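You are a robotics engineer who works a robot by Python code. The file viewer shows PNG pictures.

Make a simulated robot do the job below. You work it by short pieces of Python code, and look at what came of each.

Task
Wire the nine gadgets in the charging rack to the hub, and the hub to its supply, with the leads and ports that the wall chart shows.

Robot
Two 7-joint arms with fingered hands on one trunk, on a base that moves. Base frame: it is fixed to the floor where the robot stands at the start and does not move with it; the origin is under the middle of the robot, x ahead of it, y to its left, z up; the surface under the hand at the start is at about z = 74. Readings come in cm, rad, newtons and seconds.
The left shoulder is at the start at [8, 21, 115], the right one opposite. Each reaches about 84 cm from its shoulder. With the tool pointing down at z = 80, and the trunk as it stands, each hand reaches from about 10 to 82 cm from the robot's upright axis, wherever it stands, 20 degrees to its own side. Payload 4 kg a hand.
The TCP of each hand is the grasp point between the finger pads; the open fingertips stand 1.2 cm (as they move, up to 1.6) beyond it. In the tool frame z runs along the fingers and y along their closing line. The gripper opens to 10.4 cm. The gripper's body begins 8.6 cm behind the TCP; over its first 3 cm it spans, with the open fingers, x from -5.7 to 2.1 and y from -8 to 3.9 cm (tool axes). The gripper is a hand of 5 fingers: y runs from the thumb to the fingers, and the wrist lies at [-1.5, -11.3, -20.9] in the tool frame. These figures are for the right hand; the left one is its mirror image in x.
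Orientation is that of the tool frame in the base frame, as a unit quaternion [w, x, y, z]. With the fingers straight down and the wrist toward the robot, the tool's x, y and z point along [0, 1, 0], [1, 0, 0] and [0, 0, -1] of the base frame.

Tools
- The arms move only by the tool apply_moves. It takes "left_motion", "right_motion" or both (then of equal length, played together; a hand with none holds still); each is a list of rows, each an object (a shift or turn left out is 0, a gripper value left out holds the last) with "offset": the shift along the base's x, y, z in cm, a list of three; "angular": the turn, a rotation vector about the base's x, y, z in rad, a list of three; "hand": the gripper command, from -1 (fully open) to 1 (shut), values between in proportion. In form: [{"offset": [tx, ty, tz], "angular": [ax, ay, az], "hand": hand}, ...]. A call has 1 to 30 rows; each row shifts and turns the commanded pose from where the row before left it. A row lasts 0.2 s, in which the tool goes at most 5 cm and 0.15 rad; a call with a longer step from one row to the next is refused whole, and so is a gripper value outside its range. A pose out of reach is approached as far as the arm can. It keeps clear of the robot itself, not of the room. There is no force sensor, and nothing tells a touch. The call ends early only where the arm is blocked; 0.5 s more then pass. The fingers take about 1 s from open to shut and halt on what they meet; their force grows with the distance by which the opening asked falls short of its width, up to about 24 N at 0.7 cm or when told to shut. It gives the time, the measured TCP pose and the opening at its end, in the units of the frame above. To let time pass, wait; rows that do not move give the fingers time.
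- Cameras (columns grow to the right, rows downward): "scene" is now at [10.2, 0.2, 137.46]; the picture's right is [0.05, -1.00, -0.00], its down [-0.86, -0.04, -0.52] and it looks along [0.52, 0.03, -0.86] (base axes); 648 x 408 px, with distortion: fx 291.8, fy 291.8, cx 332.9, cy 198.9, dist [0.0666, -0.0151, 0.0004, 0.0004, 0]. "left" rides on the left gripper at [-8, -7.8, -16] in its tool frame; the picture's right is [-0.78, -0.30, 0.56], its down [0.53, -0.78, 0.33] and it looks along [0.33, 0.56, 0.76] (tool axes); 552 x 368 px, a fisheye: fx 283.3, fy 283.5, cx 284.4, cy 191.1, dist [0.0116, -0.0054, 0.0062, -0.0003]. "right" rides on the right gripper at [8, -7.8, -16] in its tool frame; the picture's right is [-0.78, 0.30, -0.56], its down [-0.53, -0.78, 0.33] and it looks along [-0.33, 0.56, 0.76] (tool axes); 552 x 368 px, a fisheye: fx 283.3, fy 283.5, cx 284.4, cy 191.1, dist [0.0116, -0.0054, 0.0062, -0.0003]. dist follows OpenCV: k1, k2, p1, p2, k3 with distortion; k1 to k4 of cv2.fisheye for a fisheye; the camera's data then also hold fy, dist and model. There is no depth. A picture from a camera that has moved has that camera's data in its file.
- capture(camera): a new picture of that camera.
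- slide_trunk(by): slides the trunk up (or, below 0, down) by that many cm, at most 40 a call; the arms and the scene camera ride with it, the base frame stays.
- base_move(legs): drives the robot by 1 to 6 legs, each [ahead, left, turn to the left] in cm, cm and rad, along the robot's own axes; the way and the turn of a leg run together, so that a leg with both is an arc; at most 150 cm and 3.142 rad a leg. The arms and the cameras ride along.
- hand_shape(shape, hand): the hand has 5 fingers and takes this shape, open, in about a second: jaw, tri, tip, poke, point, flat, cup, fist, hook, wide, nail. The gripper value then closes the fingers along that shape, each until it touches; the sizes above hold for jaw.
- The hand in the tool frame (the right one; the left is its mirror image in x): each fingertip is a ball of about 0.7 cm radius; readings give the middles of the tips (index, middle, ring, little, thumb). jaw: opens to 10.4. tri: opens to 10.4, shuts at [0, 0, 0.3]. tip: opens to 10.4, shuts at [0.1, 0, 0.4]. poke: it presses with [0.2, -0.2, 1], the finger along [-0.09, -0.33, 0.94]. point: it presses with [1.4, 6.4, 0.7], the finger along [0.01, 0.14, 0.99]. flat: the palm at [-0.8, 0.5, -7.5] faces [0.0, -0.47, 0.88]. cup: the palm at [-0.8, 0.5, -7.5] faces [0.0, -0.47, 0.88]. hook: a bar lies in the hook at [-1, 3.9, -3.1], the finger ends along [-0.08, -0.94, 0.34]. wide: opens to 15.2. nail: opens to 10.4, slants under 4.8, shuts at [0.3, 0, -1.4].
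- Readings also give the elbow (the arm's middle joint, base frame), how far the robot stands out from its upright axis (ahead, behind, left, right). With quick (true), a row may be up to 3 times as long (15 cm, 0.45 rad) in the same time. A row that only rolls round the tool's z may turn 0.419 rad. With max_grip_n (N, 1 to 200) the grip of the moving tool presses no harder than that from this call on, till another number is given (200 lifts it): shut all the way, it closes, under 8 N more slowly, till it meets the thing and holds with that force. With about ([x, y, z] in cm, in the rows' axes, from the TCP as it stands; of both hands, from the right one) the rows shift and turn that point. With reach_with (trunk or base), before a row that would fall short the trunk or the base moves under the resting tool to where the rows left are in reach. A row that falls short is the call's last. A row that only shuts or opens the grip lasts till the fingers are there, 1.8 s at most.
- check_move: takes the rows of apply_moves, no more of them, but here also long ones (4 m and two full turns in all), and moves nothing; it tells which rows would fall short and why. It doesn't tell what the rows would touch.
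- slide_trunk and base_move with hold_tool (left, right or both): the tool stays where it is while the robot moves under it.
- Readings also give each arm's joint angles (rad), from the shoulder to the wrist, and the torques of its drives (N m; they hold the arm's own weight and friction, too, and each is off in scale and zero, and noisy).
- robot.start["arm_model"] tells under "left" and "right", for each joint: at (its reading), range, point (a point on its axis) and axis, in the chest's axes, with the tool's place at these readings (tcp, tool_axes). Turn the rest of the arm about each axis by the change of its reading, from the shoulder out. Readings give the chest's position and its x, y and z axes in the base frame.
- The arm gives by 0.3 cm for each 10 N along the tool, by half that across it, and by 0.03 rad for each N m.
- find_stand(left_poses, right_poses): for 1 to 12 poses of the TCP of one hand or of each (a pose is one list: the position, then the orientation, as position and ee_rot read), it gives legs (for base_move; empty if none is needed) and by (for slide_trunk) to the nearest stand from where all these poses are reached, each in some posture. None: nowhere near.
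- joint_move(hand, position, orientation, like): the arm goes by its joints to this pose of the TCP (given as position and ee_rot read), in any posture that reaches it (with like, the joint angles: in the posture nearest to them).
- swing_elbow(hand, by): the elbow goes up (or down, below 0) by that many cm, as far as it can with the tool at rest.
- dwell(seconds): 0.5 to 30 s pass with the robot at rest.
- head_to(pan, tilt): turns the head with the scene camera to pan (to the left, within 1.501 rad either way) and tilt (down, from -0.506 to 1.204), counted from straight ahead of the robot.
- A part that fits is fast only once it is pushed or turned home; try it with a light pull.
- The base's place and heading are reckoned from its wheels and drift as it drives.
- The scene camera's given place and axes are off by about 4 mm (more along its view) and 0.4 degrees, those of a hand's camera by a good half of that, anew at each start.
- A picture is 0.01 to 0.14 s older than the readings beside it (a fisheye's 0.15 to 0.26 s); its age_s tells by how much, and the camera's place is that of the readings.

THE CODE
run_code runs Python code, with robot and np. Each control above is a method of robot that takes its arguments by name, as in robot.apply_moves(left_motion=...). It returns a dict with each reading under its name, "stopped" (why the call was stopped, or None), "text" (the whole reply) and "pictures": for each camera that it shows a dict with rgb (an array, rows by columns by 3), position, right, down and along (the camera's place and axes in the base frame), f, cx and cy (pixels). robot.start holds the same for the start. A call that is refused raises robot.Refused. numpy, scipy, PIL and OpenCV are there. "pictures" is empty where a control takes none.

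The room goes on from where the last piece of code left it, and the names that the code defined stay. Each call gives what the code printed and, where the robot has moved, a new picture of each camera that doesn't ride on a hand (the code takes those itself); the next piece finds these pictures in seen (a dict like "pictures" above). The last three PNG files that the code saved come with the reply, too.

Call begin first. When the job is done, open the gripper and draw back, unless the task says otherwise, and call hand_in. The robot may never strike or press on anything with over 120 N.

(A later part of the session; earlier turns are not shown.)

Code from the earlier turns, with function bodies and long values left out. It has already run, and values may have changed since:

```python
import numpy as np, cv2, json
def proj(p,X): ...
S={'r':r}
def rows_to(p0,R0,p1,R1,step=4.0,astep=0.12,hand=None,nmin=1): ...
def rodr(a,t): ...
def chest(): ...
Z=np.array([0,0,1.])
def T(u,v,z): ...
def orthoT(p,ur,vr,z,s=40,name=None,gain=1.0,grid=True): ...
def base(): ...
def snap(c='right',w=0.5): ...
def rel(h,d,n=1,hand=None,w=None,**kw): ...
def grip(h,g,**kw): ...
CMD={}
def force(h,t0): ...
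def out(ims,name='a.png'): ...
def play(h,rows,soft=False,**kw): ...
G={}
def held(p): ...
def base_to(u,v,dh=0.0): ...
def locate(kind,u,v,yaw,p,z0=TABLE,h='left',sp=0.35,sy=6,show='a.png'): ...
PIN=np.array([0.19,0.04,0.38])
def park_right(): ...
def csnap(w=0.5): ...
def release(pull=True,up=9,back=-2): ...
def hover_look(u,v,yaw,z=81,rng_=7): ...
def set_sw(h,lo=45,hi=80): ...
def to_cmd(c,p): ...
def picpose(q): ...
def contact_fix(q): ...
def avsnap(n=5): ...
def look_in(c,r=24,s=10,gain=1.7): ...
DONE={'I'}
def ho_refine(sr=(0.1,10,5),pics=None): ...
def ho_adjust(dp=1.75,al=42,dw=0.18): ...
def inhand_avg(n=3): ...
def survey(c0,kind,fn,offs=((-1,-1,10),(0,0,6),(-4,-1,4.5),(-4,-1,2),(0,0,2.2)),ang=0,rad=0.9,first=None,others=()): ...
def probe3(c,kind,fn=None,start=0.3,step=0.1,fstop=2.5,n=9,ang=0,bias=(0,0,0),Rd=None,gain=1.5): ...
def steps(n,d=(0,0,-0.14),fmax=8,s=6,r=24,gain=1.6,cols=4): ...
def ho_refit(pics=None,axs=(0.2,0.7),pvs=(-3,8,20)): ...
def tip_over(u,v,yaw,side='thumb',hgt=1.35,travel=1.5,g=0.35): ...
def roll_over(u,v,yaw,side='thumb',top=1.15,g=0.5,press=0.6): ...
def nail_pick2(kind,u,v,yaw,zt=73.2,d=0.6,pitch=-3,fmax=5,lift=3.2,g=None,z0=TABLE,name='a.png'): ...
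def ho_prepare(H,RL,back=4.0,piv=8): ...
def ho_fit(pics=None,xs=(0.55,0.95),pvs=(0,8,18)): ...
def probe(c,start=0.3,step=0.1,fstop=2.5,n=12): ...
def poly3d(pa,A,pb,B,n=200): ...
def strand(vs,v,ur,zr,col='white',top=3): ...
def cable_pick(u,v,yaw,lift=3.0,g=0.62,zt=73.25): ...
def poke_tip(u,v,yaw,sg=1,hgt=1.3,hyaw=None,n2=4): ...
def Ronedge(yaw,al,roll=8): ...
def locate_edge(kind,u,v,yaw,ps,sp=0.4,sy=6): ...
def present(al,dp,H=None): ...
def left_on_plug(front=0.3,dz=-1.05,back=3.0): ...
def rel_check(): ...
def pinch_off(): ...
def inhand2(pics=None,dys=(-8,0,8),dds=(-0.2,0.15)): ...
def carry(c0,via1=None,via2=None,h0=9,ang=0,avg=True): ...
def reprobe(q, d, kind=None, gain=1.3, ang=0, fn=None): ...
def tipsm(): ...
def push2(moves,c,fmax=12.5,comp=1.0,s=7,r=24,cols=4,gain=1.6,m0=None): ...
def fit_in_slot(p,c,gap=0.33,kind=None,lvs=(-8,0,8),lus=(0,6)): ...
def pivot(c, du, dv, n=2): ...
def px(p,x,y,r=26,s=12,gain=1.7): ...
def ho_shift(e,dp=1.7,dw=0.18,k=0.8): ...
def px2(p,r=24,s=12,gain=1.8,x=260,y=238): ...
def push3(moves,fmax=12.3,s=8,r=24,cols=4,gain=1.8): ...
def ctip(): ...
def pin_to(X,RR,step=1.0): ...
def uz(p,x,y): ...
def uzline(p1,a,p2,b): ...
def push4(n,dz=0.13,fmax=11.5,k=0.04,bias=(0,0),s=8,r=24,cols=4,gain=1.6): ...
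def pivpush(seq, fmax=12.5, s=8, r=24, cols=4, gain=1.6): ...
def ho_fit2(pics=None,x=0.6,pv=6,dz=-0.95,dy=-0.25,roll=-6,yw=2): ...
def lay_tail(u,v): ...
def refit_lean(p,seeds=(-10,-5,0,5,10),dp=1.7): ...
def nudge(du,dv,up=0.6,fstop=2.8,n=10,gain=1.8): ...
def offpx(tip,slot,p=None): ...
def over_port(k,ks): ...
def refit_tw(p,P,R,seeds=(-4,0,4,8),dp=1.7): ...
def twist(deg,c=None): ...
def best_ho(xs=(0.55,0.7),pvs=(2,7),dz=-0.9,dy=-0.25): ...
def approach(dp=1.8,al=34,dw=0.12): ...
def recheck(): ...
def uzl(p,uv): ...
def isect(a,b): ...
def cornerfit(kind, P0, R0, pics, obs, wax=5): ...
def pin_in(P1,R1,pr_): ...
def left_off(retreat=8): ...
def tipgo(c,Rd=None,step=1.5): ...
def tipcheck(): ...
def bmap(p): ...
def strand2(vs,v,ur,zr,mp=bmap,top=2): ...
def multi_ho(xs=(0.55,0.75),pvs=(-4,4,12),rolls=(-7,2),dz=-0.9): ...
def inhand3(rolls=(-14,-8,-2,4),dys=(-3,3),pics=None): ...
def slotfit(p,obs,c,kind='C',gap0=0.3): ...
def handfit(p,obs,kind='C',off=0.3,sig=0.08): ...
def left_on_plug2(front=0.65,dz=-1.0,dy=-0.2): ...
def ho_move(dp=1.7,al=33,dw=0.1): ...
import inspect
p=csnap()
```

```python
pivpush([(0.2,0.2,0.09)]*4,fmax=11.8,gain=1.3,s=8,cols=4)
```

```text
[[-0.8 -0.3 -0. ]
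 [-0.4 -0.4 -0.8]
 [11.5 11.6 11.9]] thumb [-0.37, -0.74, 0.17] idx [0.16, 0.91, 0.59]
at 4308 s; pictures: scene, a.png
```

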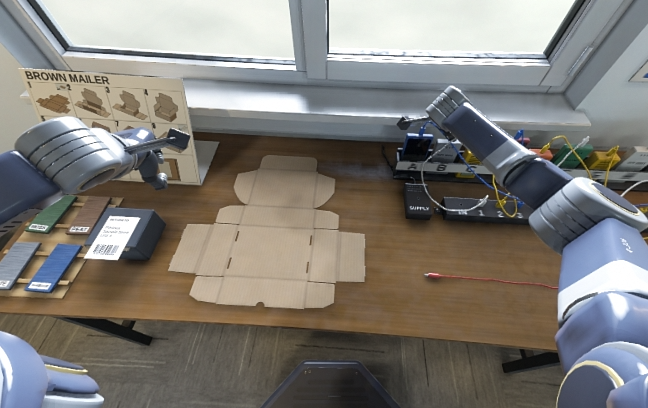

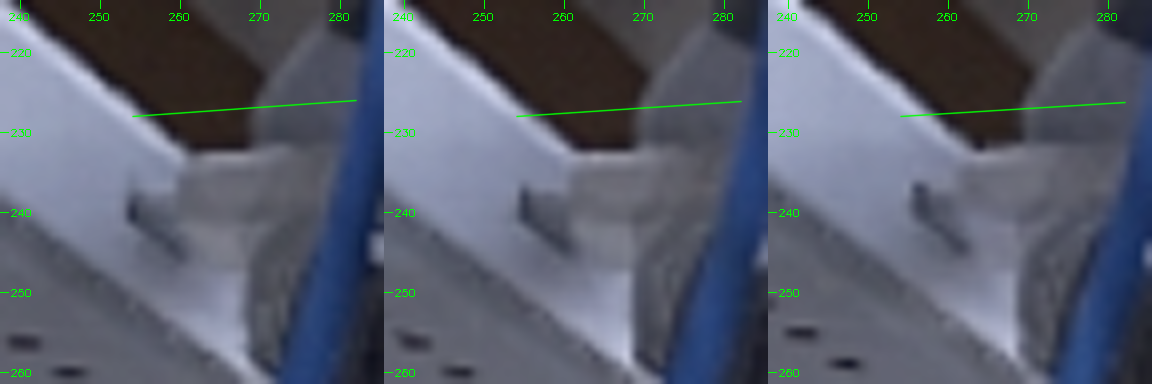

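```python
a=px(S['last'],272,232,36,10,1.3)
rel('right',(0,0,0.45)); p=csnap(); print(force('right',S['t0']), S['r']['right_fingertips'][::4]); b=px(p,272,232,36,10,1.3)
out([a,b])
```

```text
[ 0.4  -0.44  6.69] [[0.16, 0.91, 0.59], [-0.37, -0.74, 0.17]]
at 4310 s; pictures: scene, a.png
```

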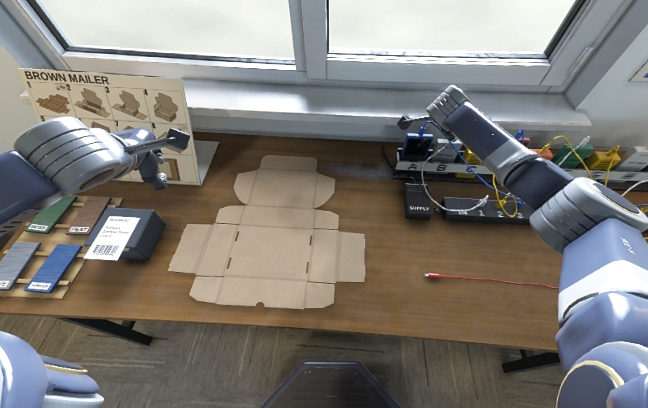

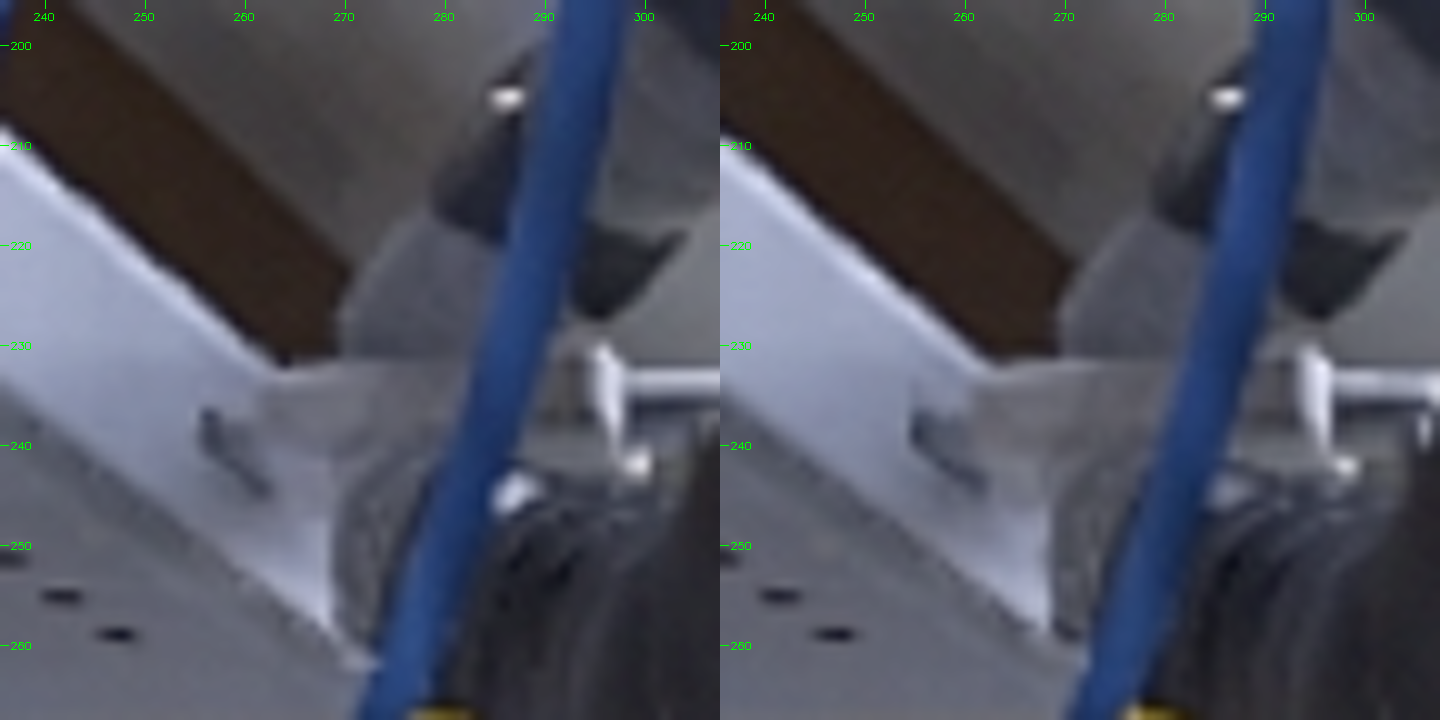

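```python
a=px(p,272,232,36,10,1.3)
print(grip('right',1.0,max_grip_n=12)); p=csnap(); print(force('right',S['t0']), S['r']['right_fingertips'][::4]); b=px(p,272,232,36,10,1.3); S['last']=p
out([a,b])
```

```text
0.1
[ 0.35 -0.41  6.62] [[0.08, 0.92, 0.37], [-0.37, -0.74, 0.17]]
at 4310 s; pictures: scene, a.png
```

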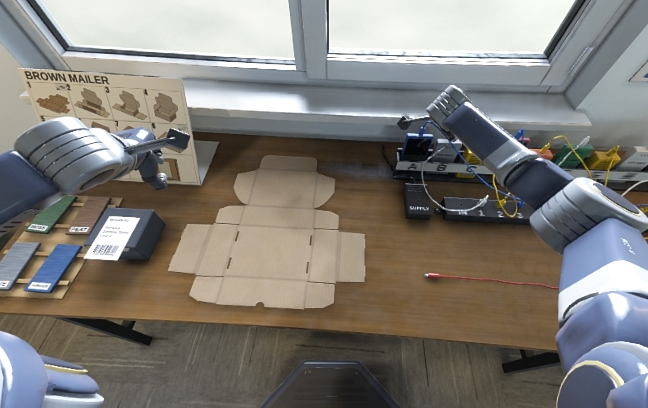

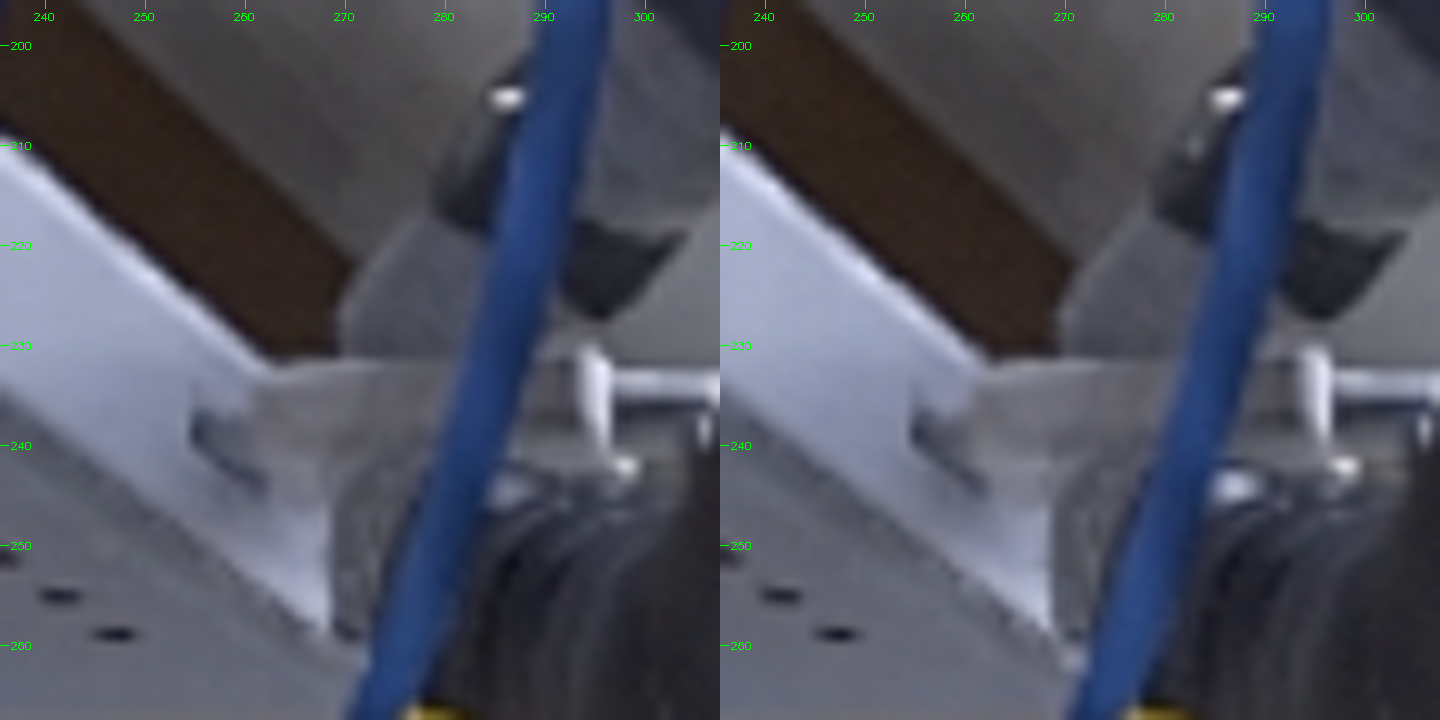

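```python
pivpush([(0,0.3,0.2),(0,0.3,0.15),(0,0.2,0.1),(0,0.2,0.1),(0,0,0.1),(0,0,0.1)],fmax=13,gain=1.3,s=10,cols=3)
```

```text
[[-0.4 -1.6 -2.5 -2.9 -3.4]
 [-1.1 -1.1 -0.6 -0.1 -0.1]
 [ 7.6 10.9 11.6 12.5 14. ]] thumb [-0.52, -0.56, 0.17] idx [0.08, 0.92, 0.37]
at 4316 s; pictures: scene, a.png
```

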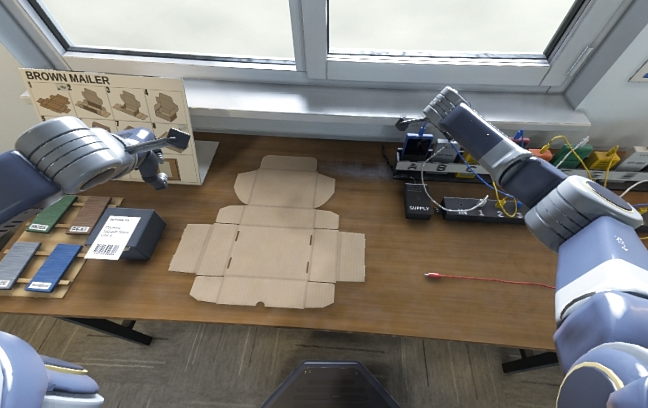

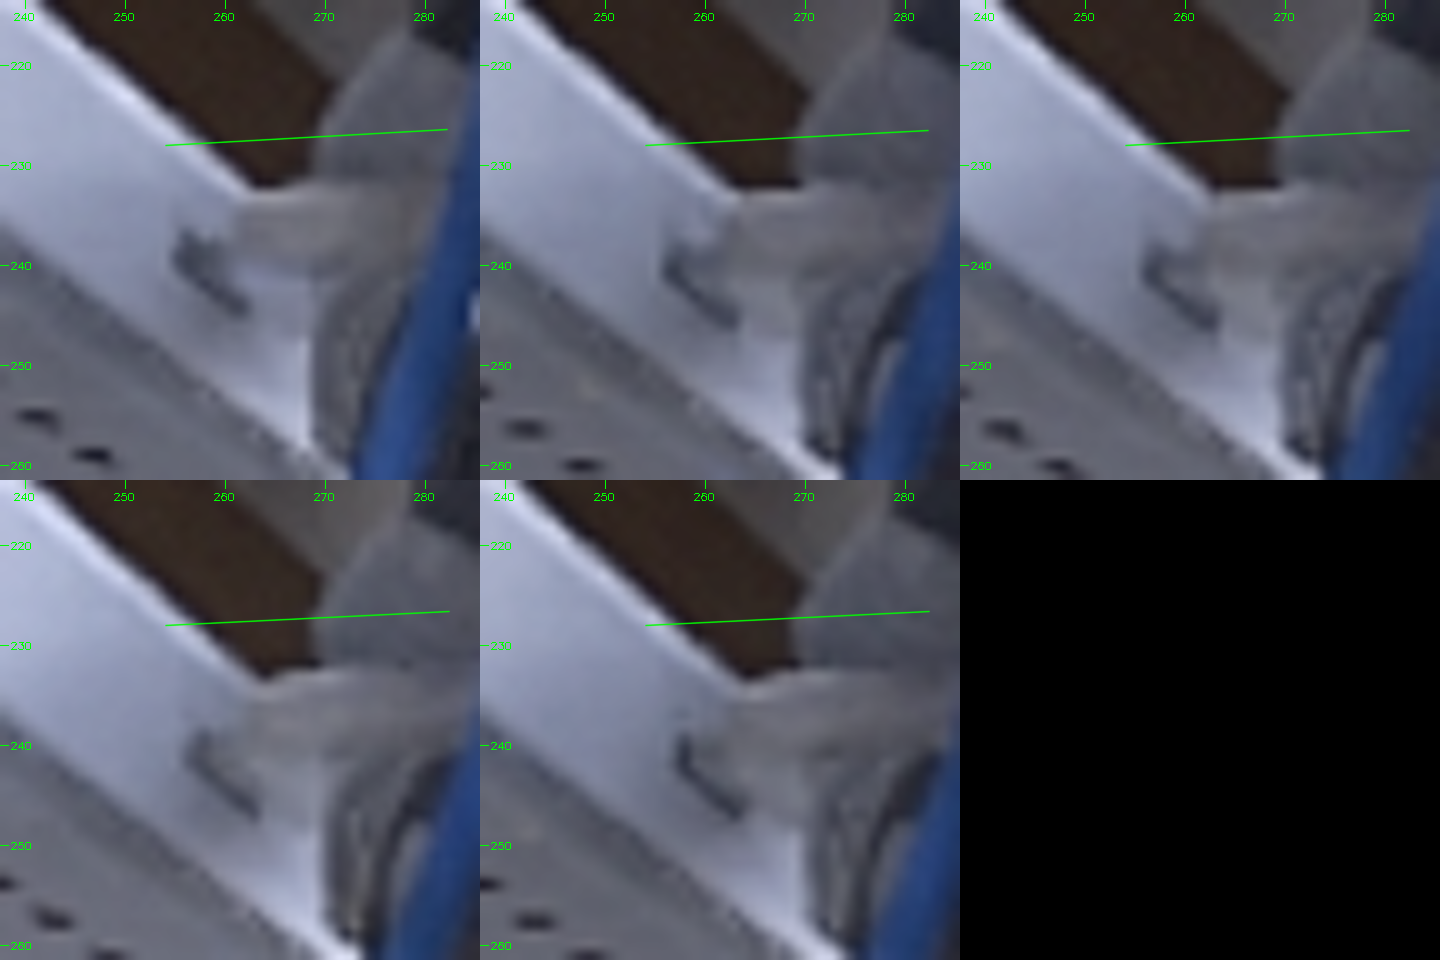

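```python
push3([(-0.08,0,0.0)]*4,fmax=15,gain=1.3,s=8,cols=4)
```

```text
[[-1.   0.2  2.2  2.2]
 [-0.6 -0.4 -0.7 -0.8]
 [13.8 12.5 11.8 11.8]] thumb [-0.52, -0.56, 0.17] idx [0.04, 0.94, 0.49]
at 4322 s; pictures: scene, a.png
```

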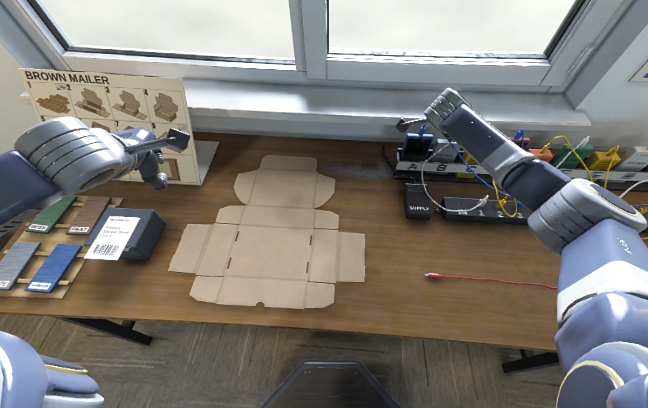

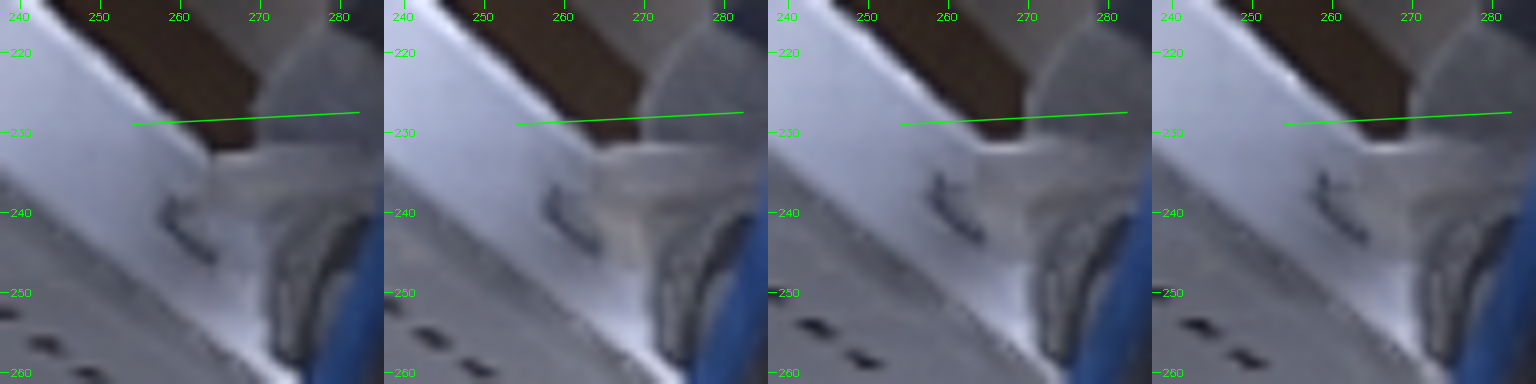

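```python
def twistseq(seq,fmax=14,s=8,r=24,cols=4,gain=1.3):
    ims=[]; log=[]
    for deg,d in seq:
        p0,R0=CMD['right']; c=p0+R0@PIN; dR=rodr(Z,np.radians(deg))
        play('right',rows_to(p0,R0,c+dR@(p0-c)+T(*d),dR@R0,0.3,0.04)); p=csnap(); f=force('right',S['t0']); S['last']=p; log.append(f); P,R=held(p)
        a=px(p,264,238,r,s,gain); uv=proj(p,np.array([P,P+Z*2.4])); uv=uv-uv[0]+[254,228]
        cv2.line(a,*[tuple(int(((w-[264-r,238-r]+.5)*s)[i]) for i in (0,1)) for w in uv],(0,255,0),1,cv2.LINE_AA); ims.append(a)
        if f[2]>fmax or (len(log)>1 and f[2]<log[-2][2]-2.5): break
    print(np.round(np.array(log).T,1),'thumb',S['r']['right_fingertips'][4],'idx',S['r']['right_fingertips'][0])
    ims=ims[-8:]; cols=min(cols,len(ims)); ims+=[ims[0]*0]*(-len(ims)%cols); out([ims[i:i+cols] for i in range(0,len(ims),cols)])
twistseq([(0,(0.12,0,0.1)),(-3,(0,0,0)),(-3,(0,0,0)),(-3,(0,0,0))])
```

```text
[[ 0.8  0.2  2.2  2.3]
 [-1.4 -0.3 -1.4 -0.1]
 [11.8 11.1  9.8  9.2]] thumb [-0.52, -0.56, 0.17] idx [0.11, 1.0, 0.46]
at 4326 s; pictures: scene, a.png
```

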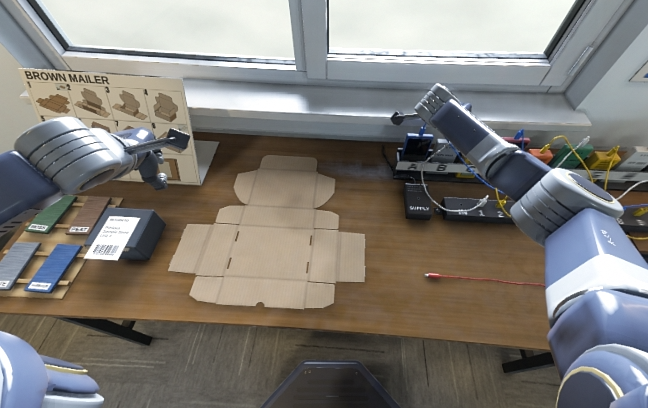

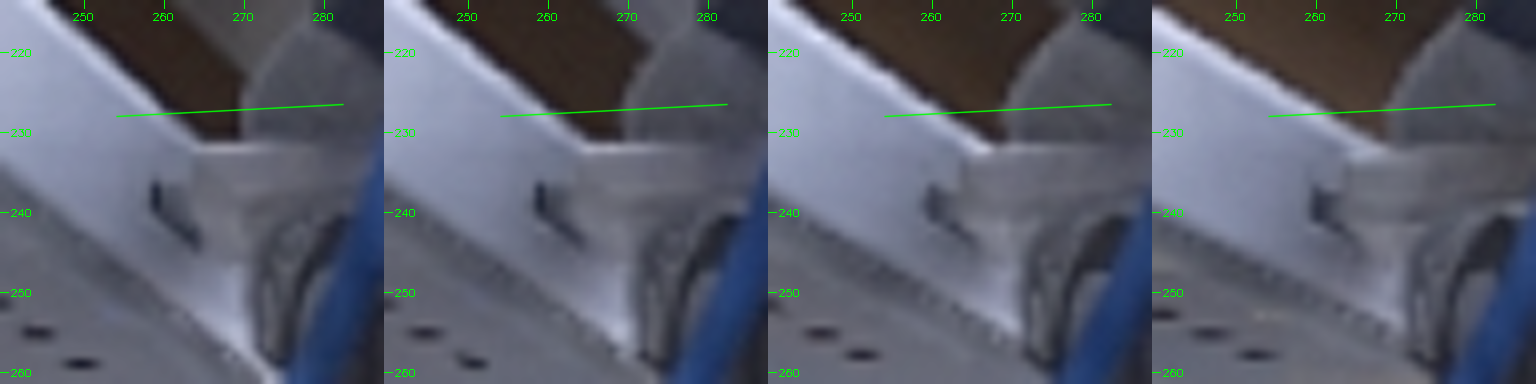

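```python
twistseq([(0,(0.05,0,-0.1)),(0,(0,0,-0.1)),(0,(0,0,-0.1)),(0,(-0.02,0,-0.1))],fmax=13)
```

```text
[[ 1.5  1.7  2.   1.5]
 [-1.1 -0.4 -0.3 -0.4]
 [10.  11.9 12.3 13.8]] thumb [-0.57, -0.43, 0.1] idx [0.12, 0.9, 0.48]
at 4330 s; pictures: scene, a.png
```

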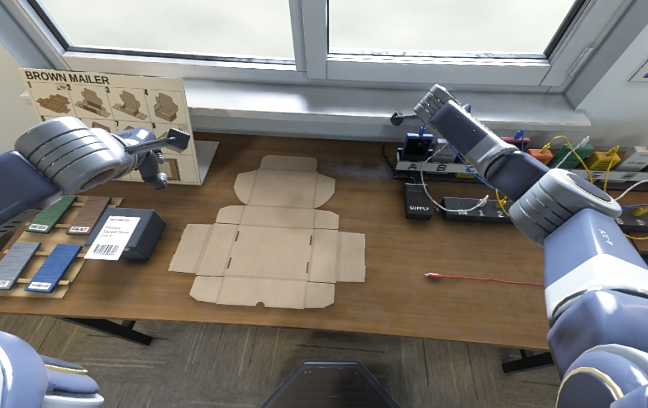

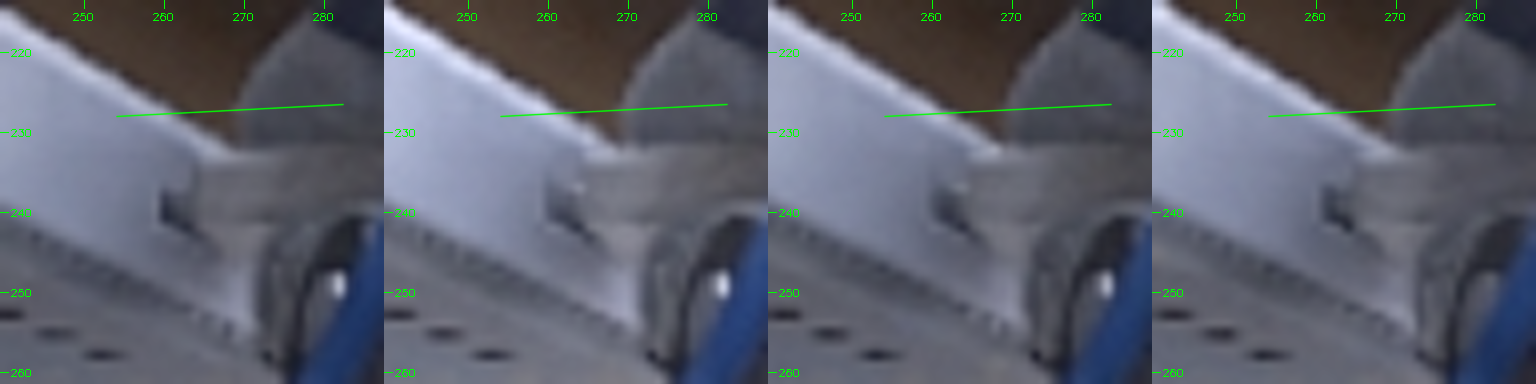

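```python
ps=[csnap(0.5) for i in range(3)]; p=dict(ps[0]); p['rgb']=np.mean([q['rgb'].astype(float) for q in ps],0).astype(np.uint8); print(force('right',S['t0']), S['r']['right_fingertips'][::4])
out([px(p,268,238,20,19,1.6), px(p,275,232,38,10,1.4)])
```

```text
[ 1.57 -0.38 13.64] [[0.12, 0.9, 0.48], [-0.57, -0.43, 0.1]]
at 4332 s; pictures: scene, a.png
```

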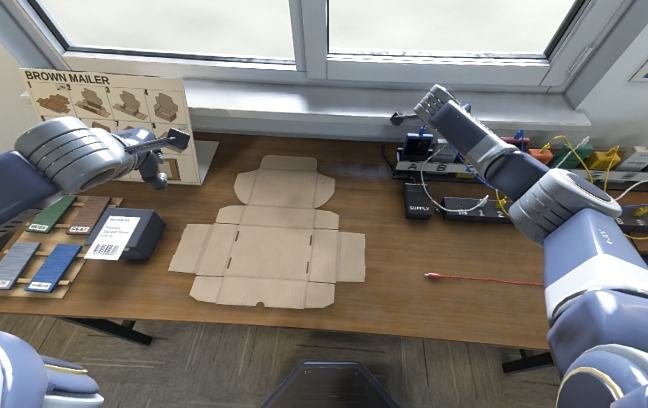

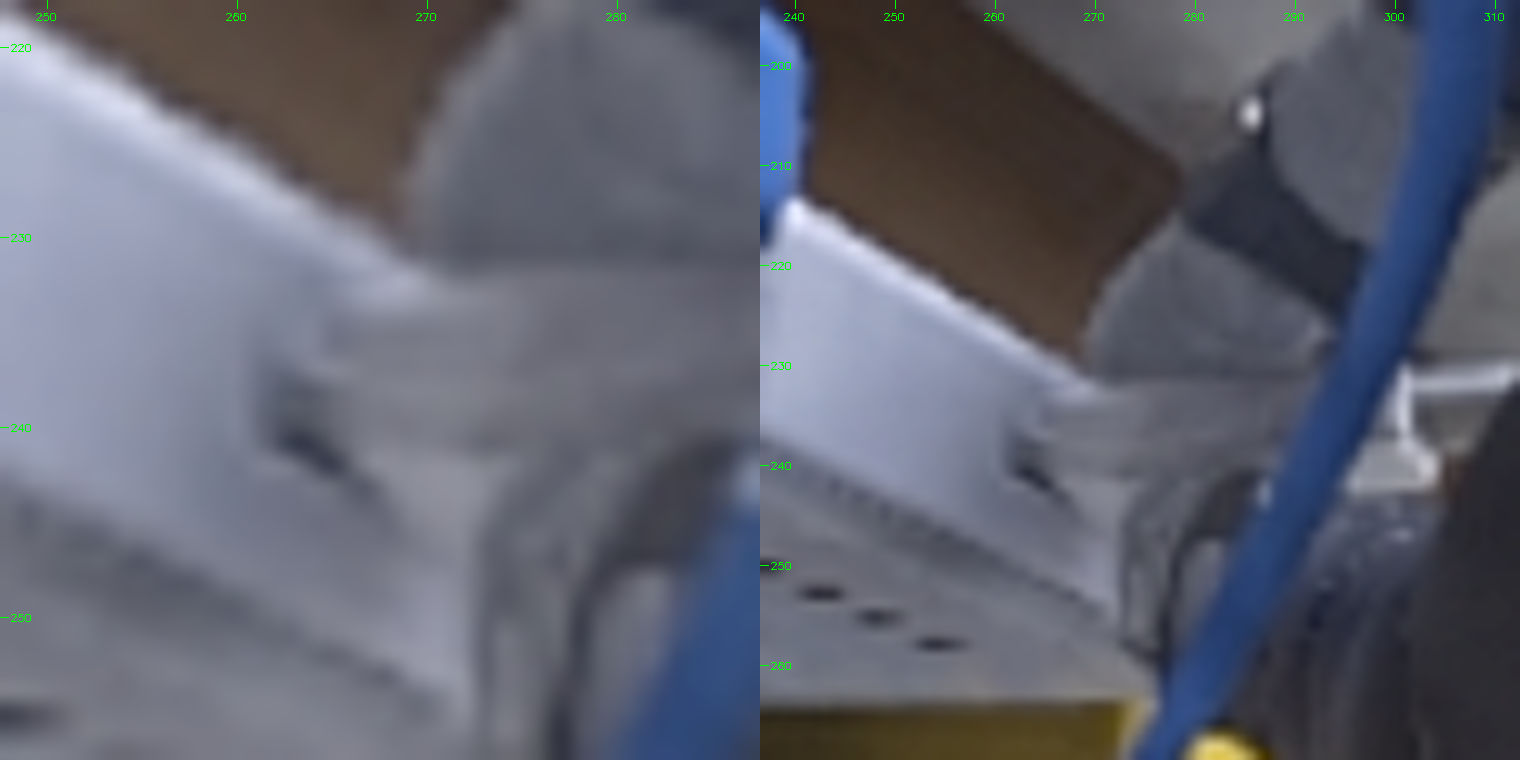

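```python
pivpush([(-0.5,1.7,-0.02)]*4,fmax=15,gain=1.4,s=8,cols=4)
```

```text
[[ 1.5  1.9]
 [-0.8  0.6]
 [13.3 10.6]] thumb [-0.57, -0.43, 0.1] idx [0.12, 0.9, 0.48]
at 4334 s; pictures: scene, a.png
```

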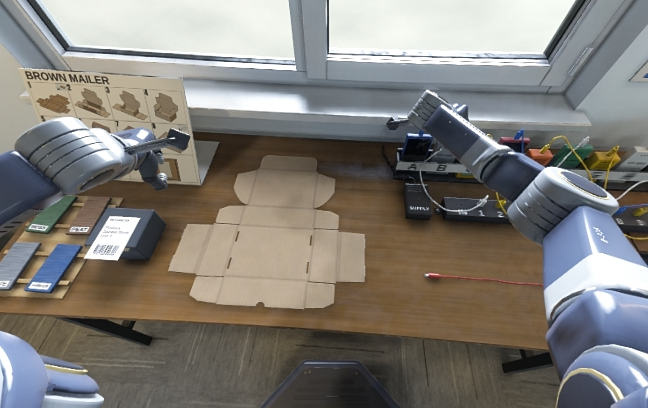

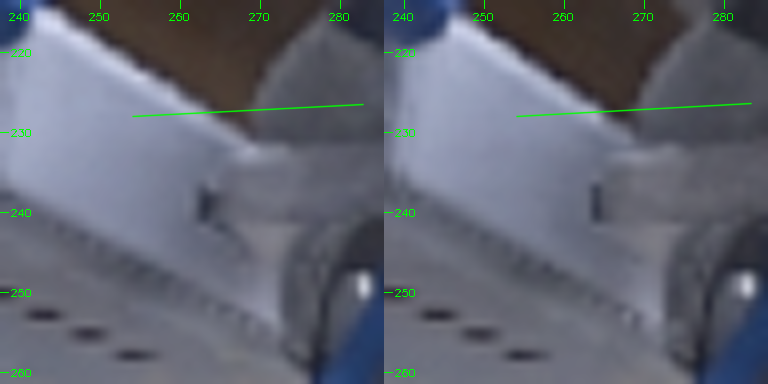

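```python
pivpush([(-0.2,1.5,0.05),(0,1.2,0.08),(0,0.8,0.1),(0,0.5,0.1)],fmax=13,gain=1.4,s=8,cols=4)
```

```text
[[ 2.4  2.   1.6]
 [ 0.7  0.8  1.2]
 [10.1 11.6 13.8]] thumb [-0.57, -0.43, 0.1] idx [0.12, 0.9, 0.48]
at 4337 s; pictures: scene, a.png
```

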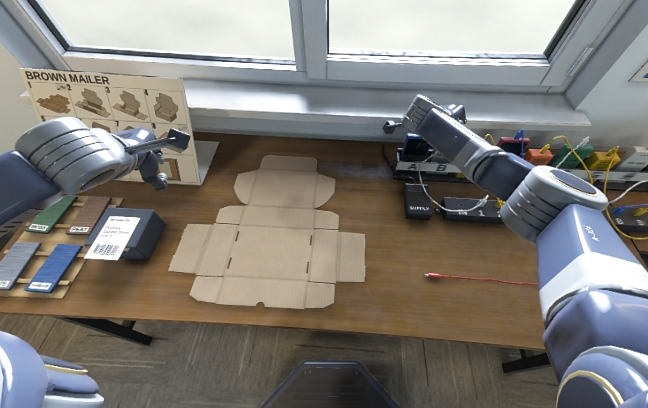

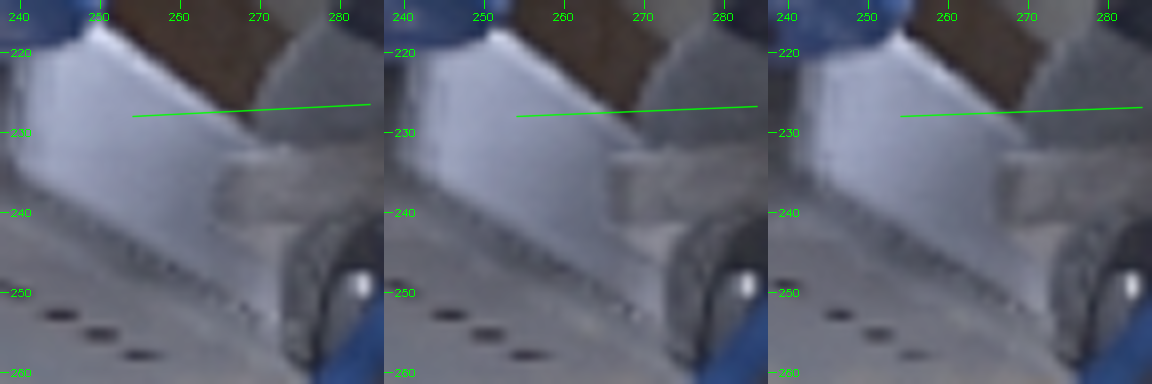

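```python
rel('right',(0.03,0.02,0.3)); p=release(pull=True,up=8,back=-1); DONE.add('B')
```

```text
pull [7.9, 5.4, 3.1, -0.3, -4.1]
at 4348 s; pictures: scene, a.png
```

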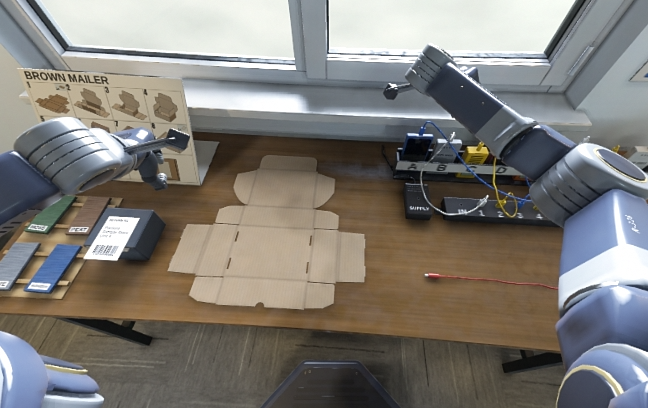

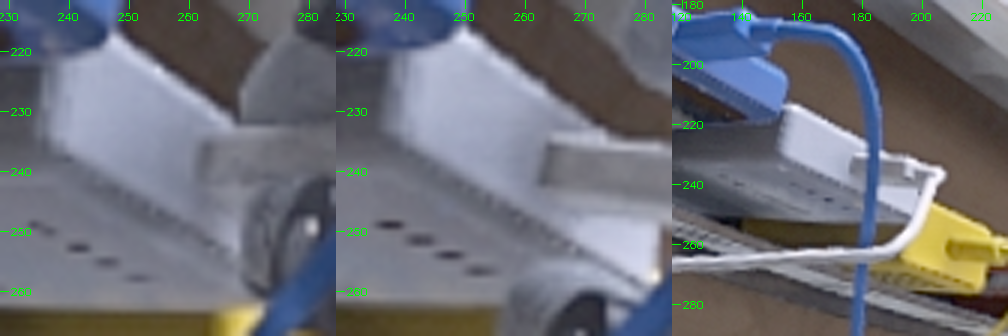

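```python
rel('right',(-8,0,6),4); park_right()
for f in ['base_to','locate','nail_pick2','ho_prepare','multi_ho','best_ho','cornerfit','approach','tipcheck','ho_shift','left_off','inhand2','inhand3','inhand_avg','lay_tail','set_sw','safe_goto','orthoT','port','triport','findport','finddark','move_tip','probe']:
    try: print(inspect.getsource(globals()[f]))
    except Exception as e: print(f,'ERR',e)
```

```text
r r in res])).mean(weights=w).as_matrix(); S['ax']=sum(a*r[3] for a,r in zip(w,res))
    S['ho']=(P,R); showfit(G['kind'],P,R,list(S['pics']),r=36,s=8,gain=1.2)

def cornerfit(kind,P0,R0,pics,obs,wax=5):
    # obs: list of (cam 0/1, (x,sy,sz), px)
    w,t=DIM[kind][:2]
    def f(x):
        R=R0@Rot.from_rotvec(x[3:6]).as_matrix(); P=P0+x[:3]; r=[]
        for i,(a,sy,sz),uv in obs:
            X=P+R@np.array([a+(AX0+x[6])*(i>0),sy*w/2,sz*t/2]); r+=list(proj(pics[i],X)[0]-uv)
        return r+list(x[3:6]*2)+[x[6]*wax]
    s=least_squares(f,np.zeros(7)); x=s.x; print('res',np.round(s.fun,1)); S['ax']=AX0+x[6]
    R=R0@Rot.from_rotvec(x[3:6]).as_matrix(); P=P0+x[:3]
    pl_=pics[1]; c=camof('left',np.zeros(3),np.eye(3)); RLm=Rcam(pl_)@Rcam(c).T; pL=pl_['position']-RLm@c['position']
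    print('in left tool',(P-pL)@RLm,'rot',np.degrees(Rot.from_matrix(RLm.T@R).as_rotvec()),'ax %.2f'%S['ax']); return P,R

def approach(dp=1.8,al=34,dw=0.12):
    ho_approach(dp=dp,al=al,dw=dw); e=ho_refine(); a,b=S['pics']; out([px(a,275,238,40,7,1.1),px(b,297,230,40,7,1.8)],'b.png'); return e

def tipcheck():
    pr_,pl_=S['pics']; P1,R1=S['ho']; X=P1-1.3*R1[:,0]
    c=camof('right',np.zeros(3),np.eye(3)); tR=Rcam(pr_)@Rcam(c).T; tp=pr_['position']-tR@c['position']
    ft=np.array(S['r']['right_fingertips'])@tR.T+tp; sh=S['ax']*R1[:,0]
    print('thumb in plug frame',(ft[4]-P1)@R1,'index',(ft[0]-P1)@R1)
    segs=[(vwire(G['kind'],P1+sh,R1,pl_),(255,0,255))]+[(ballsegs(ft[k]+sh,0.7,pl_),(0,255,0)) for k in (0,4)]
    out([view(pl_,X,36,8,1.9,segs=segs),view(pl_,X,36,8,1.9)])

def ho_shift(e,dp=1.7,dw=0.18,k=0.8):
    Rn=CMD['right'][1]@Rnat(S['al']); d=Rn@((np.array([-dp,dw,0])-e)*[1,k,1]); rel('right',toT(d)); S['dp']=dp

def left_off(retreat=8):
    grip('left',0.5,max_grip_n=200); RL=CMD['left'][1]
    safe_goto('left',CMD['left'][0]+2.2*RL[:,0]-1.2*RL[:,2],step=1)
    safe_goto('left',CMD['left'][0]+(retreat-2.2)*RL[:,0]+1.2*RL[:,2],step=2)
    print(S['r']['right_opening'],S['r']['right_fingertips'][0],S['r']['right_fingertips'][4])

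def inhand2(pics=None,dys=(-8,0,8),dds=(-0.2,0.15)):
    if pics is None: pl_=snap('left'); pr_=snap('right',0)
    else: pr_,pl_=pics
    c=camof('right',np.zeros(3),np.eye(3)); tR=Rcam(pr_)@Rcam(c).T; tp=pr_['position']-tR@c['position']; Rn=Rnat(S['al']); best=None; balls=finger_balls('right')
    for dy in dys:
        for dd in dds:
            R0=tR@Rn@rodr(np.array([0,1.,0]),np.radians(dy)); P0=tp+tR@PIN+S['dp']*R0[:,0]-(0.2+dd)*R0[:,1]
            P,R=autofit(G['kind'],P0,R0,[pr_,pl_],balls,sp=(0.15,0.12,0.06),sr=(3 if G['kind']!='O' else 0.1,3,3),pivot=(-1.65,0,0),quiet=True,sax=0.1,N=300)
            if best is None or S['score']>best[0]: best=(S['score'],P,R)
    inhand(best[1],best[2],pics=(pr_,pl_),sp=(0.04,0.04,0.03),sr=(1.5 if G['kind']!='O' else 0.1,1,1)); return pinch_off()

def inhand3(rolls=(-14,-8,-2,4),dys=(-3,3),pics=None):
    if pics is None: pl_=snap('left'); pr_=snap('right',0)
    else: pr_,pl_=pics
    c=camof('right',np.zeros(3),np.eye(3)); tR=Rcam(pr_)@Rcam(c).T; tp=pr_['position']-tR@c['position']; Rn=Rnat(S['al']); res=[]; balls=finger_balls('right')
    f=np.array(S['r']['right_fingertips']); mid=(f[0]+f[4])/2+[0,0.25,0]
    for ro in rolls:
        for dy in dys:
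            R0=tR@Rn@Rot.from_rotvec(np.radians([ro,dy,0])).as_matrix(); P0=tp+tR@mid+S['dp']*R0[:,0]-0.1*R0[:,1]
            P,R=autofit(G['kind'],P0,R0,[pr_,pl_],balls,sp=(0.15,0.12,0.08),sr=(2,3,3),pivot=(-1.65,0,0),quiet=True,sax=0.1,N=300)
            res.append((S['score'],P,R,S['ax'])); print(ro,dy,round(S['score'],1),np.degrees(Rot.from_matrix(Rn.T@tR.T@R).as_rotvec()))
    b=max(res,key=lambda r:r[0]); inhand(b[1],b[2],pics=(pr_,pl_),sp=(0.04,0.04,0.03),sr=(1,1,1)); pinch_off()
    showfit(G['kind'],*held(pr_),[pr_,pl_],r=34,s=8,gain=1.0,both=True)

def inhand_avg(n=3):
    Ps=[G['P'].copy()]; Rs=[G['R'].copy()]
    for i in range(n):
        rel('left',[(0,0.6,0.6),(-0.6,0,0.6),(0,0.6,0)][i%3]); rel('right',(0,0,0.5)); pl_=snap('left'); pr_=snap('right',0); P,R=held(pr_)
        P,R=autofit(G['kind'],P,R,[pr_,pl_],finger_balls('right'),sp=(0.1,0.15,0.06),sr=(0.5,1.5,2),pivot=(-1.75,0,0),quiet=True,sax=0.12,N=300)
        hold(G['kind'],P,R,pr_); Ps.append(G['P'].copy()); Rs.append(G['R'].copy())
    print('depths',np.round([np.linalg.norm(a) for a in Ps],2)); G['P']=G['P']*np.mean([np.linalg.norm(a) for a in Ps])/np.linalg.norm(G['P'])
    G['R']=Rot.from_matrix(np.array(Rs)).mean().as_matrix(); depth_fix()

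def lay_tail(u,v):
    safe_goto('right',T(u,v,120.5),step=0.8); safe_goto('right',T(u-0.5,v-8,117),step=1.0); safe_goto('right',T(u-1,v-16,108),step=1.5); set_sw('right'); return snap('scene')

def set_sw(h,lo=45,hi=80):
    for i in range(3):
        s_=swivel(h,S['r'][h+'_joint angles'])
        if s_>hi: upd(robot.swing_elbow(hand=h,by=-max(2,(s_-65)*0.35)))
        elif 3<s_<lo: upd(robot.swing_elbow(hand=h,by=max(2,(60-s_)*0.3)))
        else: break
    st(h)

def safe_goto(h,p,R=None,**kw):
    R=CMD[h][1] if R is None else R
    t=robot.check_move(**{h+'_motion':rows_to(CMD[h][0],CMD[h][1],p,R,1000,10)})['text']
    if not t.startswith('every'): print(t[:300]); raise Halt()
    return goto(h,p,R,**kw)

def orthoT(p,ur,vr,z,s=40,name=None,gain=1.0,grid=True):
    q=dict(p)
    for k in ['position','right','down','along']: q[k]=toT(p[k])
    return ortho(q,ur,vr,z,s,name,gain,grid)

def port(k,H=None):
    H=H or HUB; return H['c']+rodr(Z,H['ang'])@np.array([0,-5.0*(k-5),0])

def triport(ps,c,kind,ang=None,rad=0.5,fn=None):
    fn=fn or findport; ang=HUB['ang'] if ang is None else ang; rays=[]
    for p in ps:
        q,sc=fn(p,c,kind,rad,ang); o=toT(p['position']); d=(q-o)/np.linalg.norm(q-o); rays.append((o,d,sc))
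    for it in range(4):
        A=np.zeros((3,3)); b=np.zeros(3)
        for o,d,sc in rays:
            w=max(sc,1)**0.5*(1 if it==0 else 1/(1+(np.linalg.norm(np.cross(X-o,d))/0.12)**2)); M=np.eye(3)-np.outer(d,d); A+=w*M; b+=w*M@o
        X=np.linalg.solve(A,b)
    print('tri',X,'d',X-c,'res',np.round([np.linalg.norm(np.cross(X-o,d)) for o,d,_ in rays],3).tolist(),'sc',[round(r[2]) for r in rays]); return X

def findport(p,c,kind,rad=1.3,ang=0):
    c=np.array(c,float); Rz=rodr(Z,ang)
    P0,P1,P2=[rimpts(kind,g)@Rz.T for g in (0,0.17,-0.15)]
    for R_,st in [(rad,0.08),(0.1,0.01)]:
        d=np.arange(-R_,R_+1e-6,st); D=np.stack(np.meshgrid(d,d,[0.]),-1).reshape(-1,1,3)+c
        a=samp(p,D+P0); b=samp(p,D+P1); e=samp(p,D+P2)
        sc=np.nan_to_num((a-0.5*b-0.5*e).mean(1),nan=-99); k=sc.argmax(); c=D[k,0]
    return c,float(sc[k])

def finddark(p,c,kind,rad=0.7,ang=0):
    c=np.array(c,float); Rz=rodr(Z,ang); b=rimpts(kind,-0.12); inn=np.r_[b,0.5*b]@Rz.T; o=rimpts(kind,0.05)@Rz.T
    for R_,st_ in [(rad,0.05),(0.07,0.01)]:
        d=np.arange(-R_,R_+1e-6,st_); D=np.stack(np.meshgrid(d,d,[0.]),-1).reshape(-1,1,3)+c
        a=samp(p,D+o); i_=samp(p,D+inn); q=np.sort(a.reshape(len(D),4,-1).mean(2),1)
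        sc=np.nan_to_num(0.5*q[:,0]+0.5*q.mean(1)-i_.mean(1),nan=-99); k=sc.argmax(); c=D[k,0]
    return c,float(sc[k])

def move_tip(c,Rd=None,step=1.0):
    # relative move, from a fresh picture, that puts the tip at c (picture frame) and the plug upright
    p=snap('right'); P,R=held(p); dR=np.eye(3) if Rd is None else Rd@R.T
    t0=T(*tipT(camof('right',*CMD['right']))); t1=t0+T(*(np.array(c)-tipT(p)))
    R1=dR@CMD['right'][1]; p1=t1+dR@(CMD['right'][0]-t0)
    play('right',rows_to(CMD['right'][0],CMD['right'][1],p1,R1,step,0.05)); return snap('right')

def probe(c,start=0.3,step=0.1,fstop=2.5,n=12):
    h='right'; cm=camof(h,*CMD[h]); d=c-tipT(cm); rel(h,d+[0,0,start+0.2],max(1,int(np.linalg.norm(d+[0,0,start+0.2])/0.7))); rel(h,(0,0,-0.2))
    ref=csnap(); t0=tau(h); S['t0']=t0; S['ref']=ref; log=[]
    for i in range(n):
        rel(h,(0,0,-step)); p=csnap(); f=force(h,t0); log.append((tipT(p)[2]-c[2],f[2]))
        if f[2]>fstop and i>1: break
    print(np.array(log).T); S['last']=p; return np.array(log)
at 4352 s; pictures: scene
```

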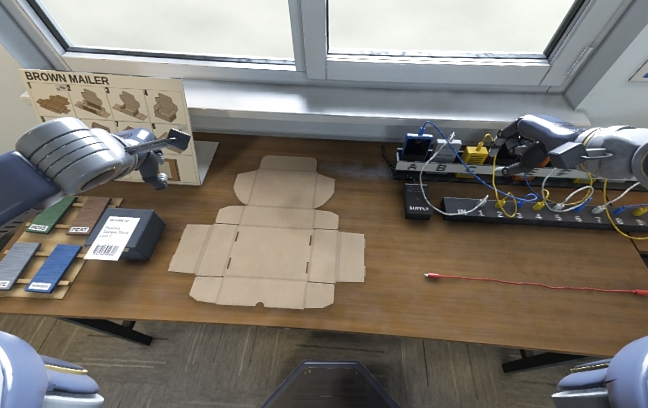

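```python
base_to(0,-24); p=snap('scene'); print(base(), chest()[0])
orthoT(p,(32,74),(-72,0),74.6,16,'a.png',gain=1.3)
```

```text
base (array([  0.35, -24.02]), np.float64(0.004137672084470634))
(array([  0.34, -24.03]), np.float64(0.004137672084470634)) [  4.05 -23.37 123.24]
at 4355 s; pictures: scene, a.png
```

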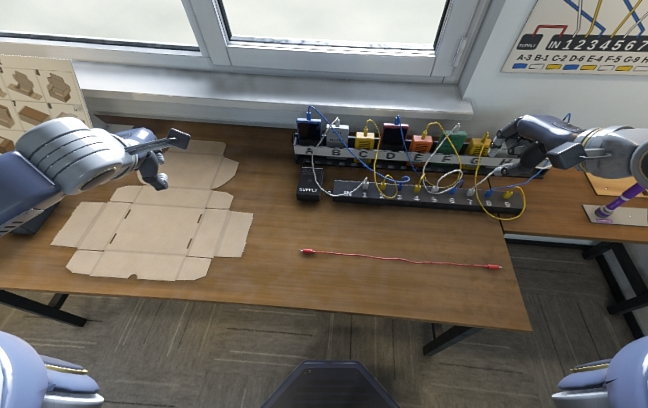

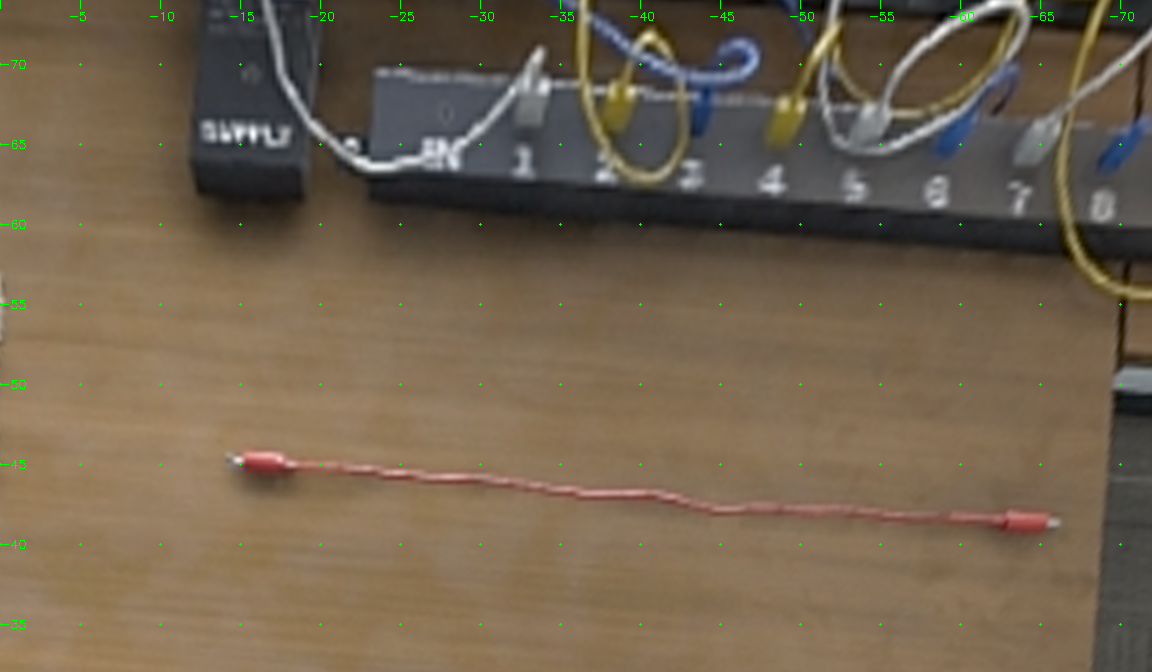

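```python
G['kind']='O'; G['col']='red'
p=hover_look(45.2,-15.2,-4); set_sw('left',45,70); p=snap('left'); L=locate('O',45.2,-15.2,-4,p)
```

```text
left tcp [ 46.52 -12.44  80.8 ] q [ 0.83  1.   -2.04  1.77  0.17 -1.07  1.39] elb [ 24.6   17.73 108.16] sw 76 open 2.56
left tcp [ 46.56 -12.35  80.97] q [ 0.91  0.86 -1.96  1.77  0.13 -1.09  1.22] elb [ 20.81  16.92 104.71] sw 65 open 2.56
plug at [ 44.29 -15.76  74.7 ] yaw -3.2 score 18.2
at 4360 s; pictures: scene, b.png, a.png
```

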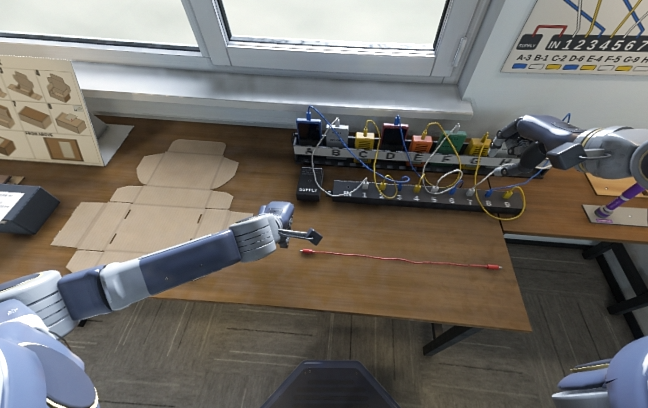

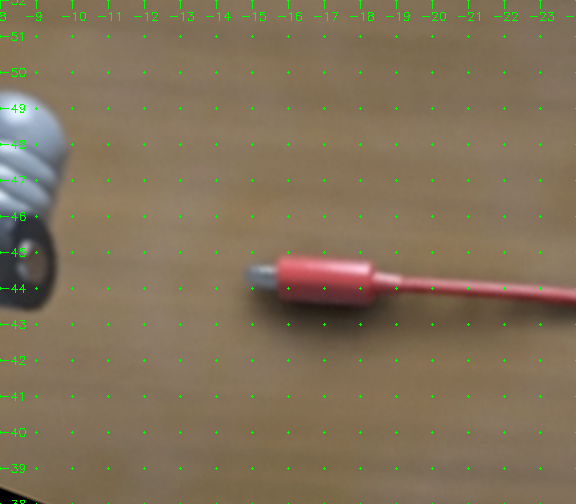

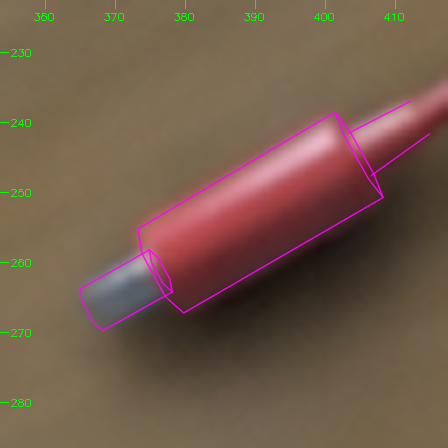

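```python
nail_pick2('O',*L,d=0.7)
```

```text
plug at [ 43.97 -15.66  74.7 ] yaw -2.8 score 10.8
corr [-0.31  0.11] touch: lag 0.20 0.14 [ 0.04 -0.33  1.44] [74.86 74.78]
grip 0.5
lifted, opening 0.43
at 4370 s; pictures: scene, a.png
```

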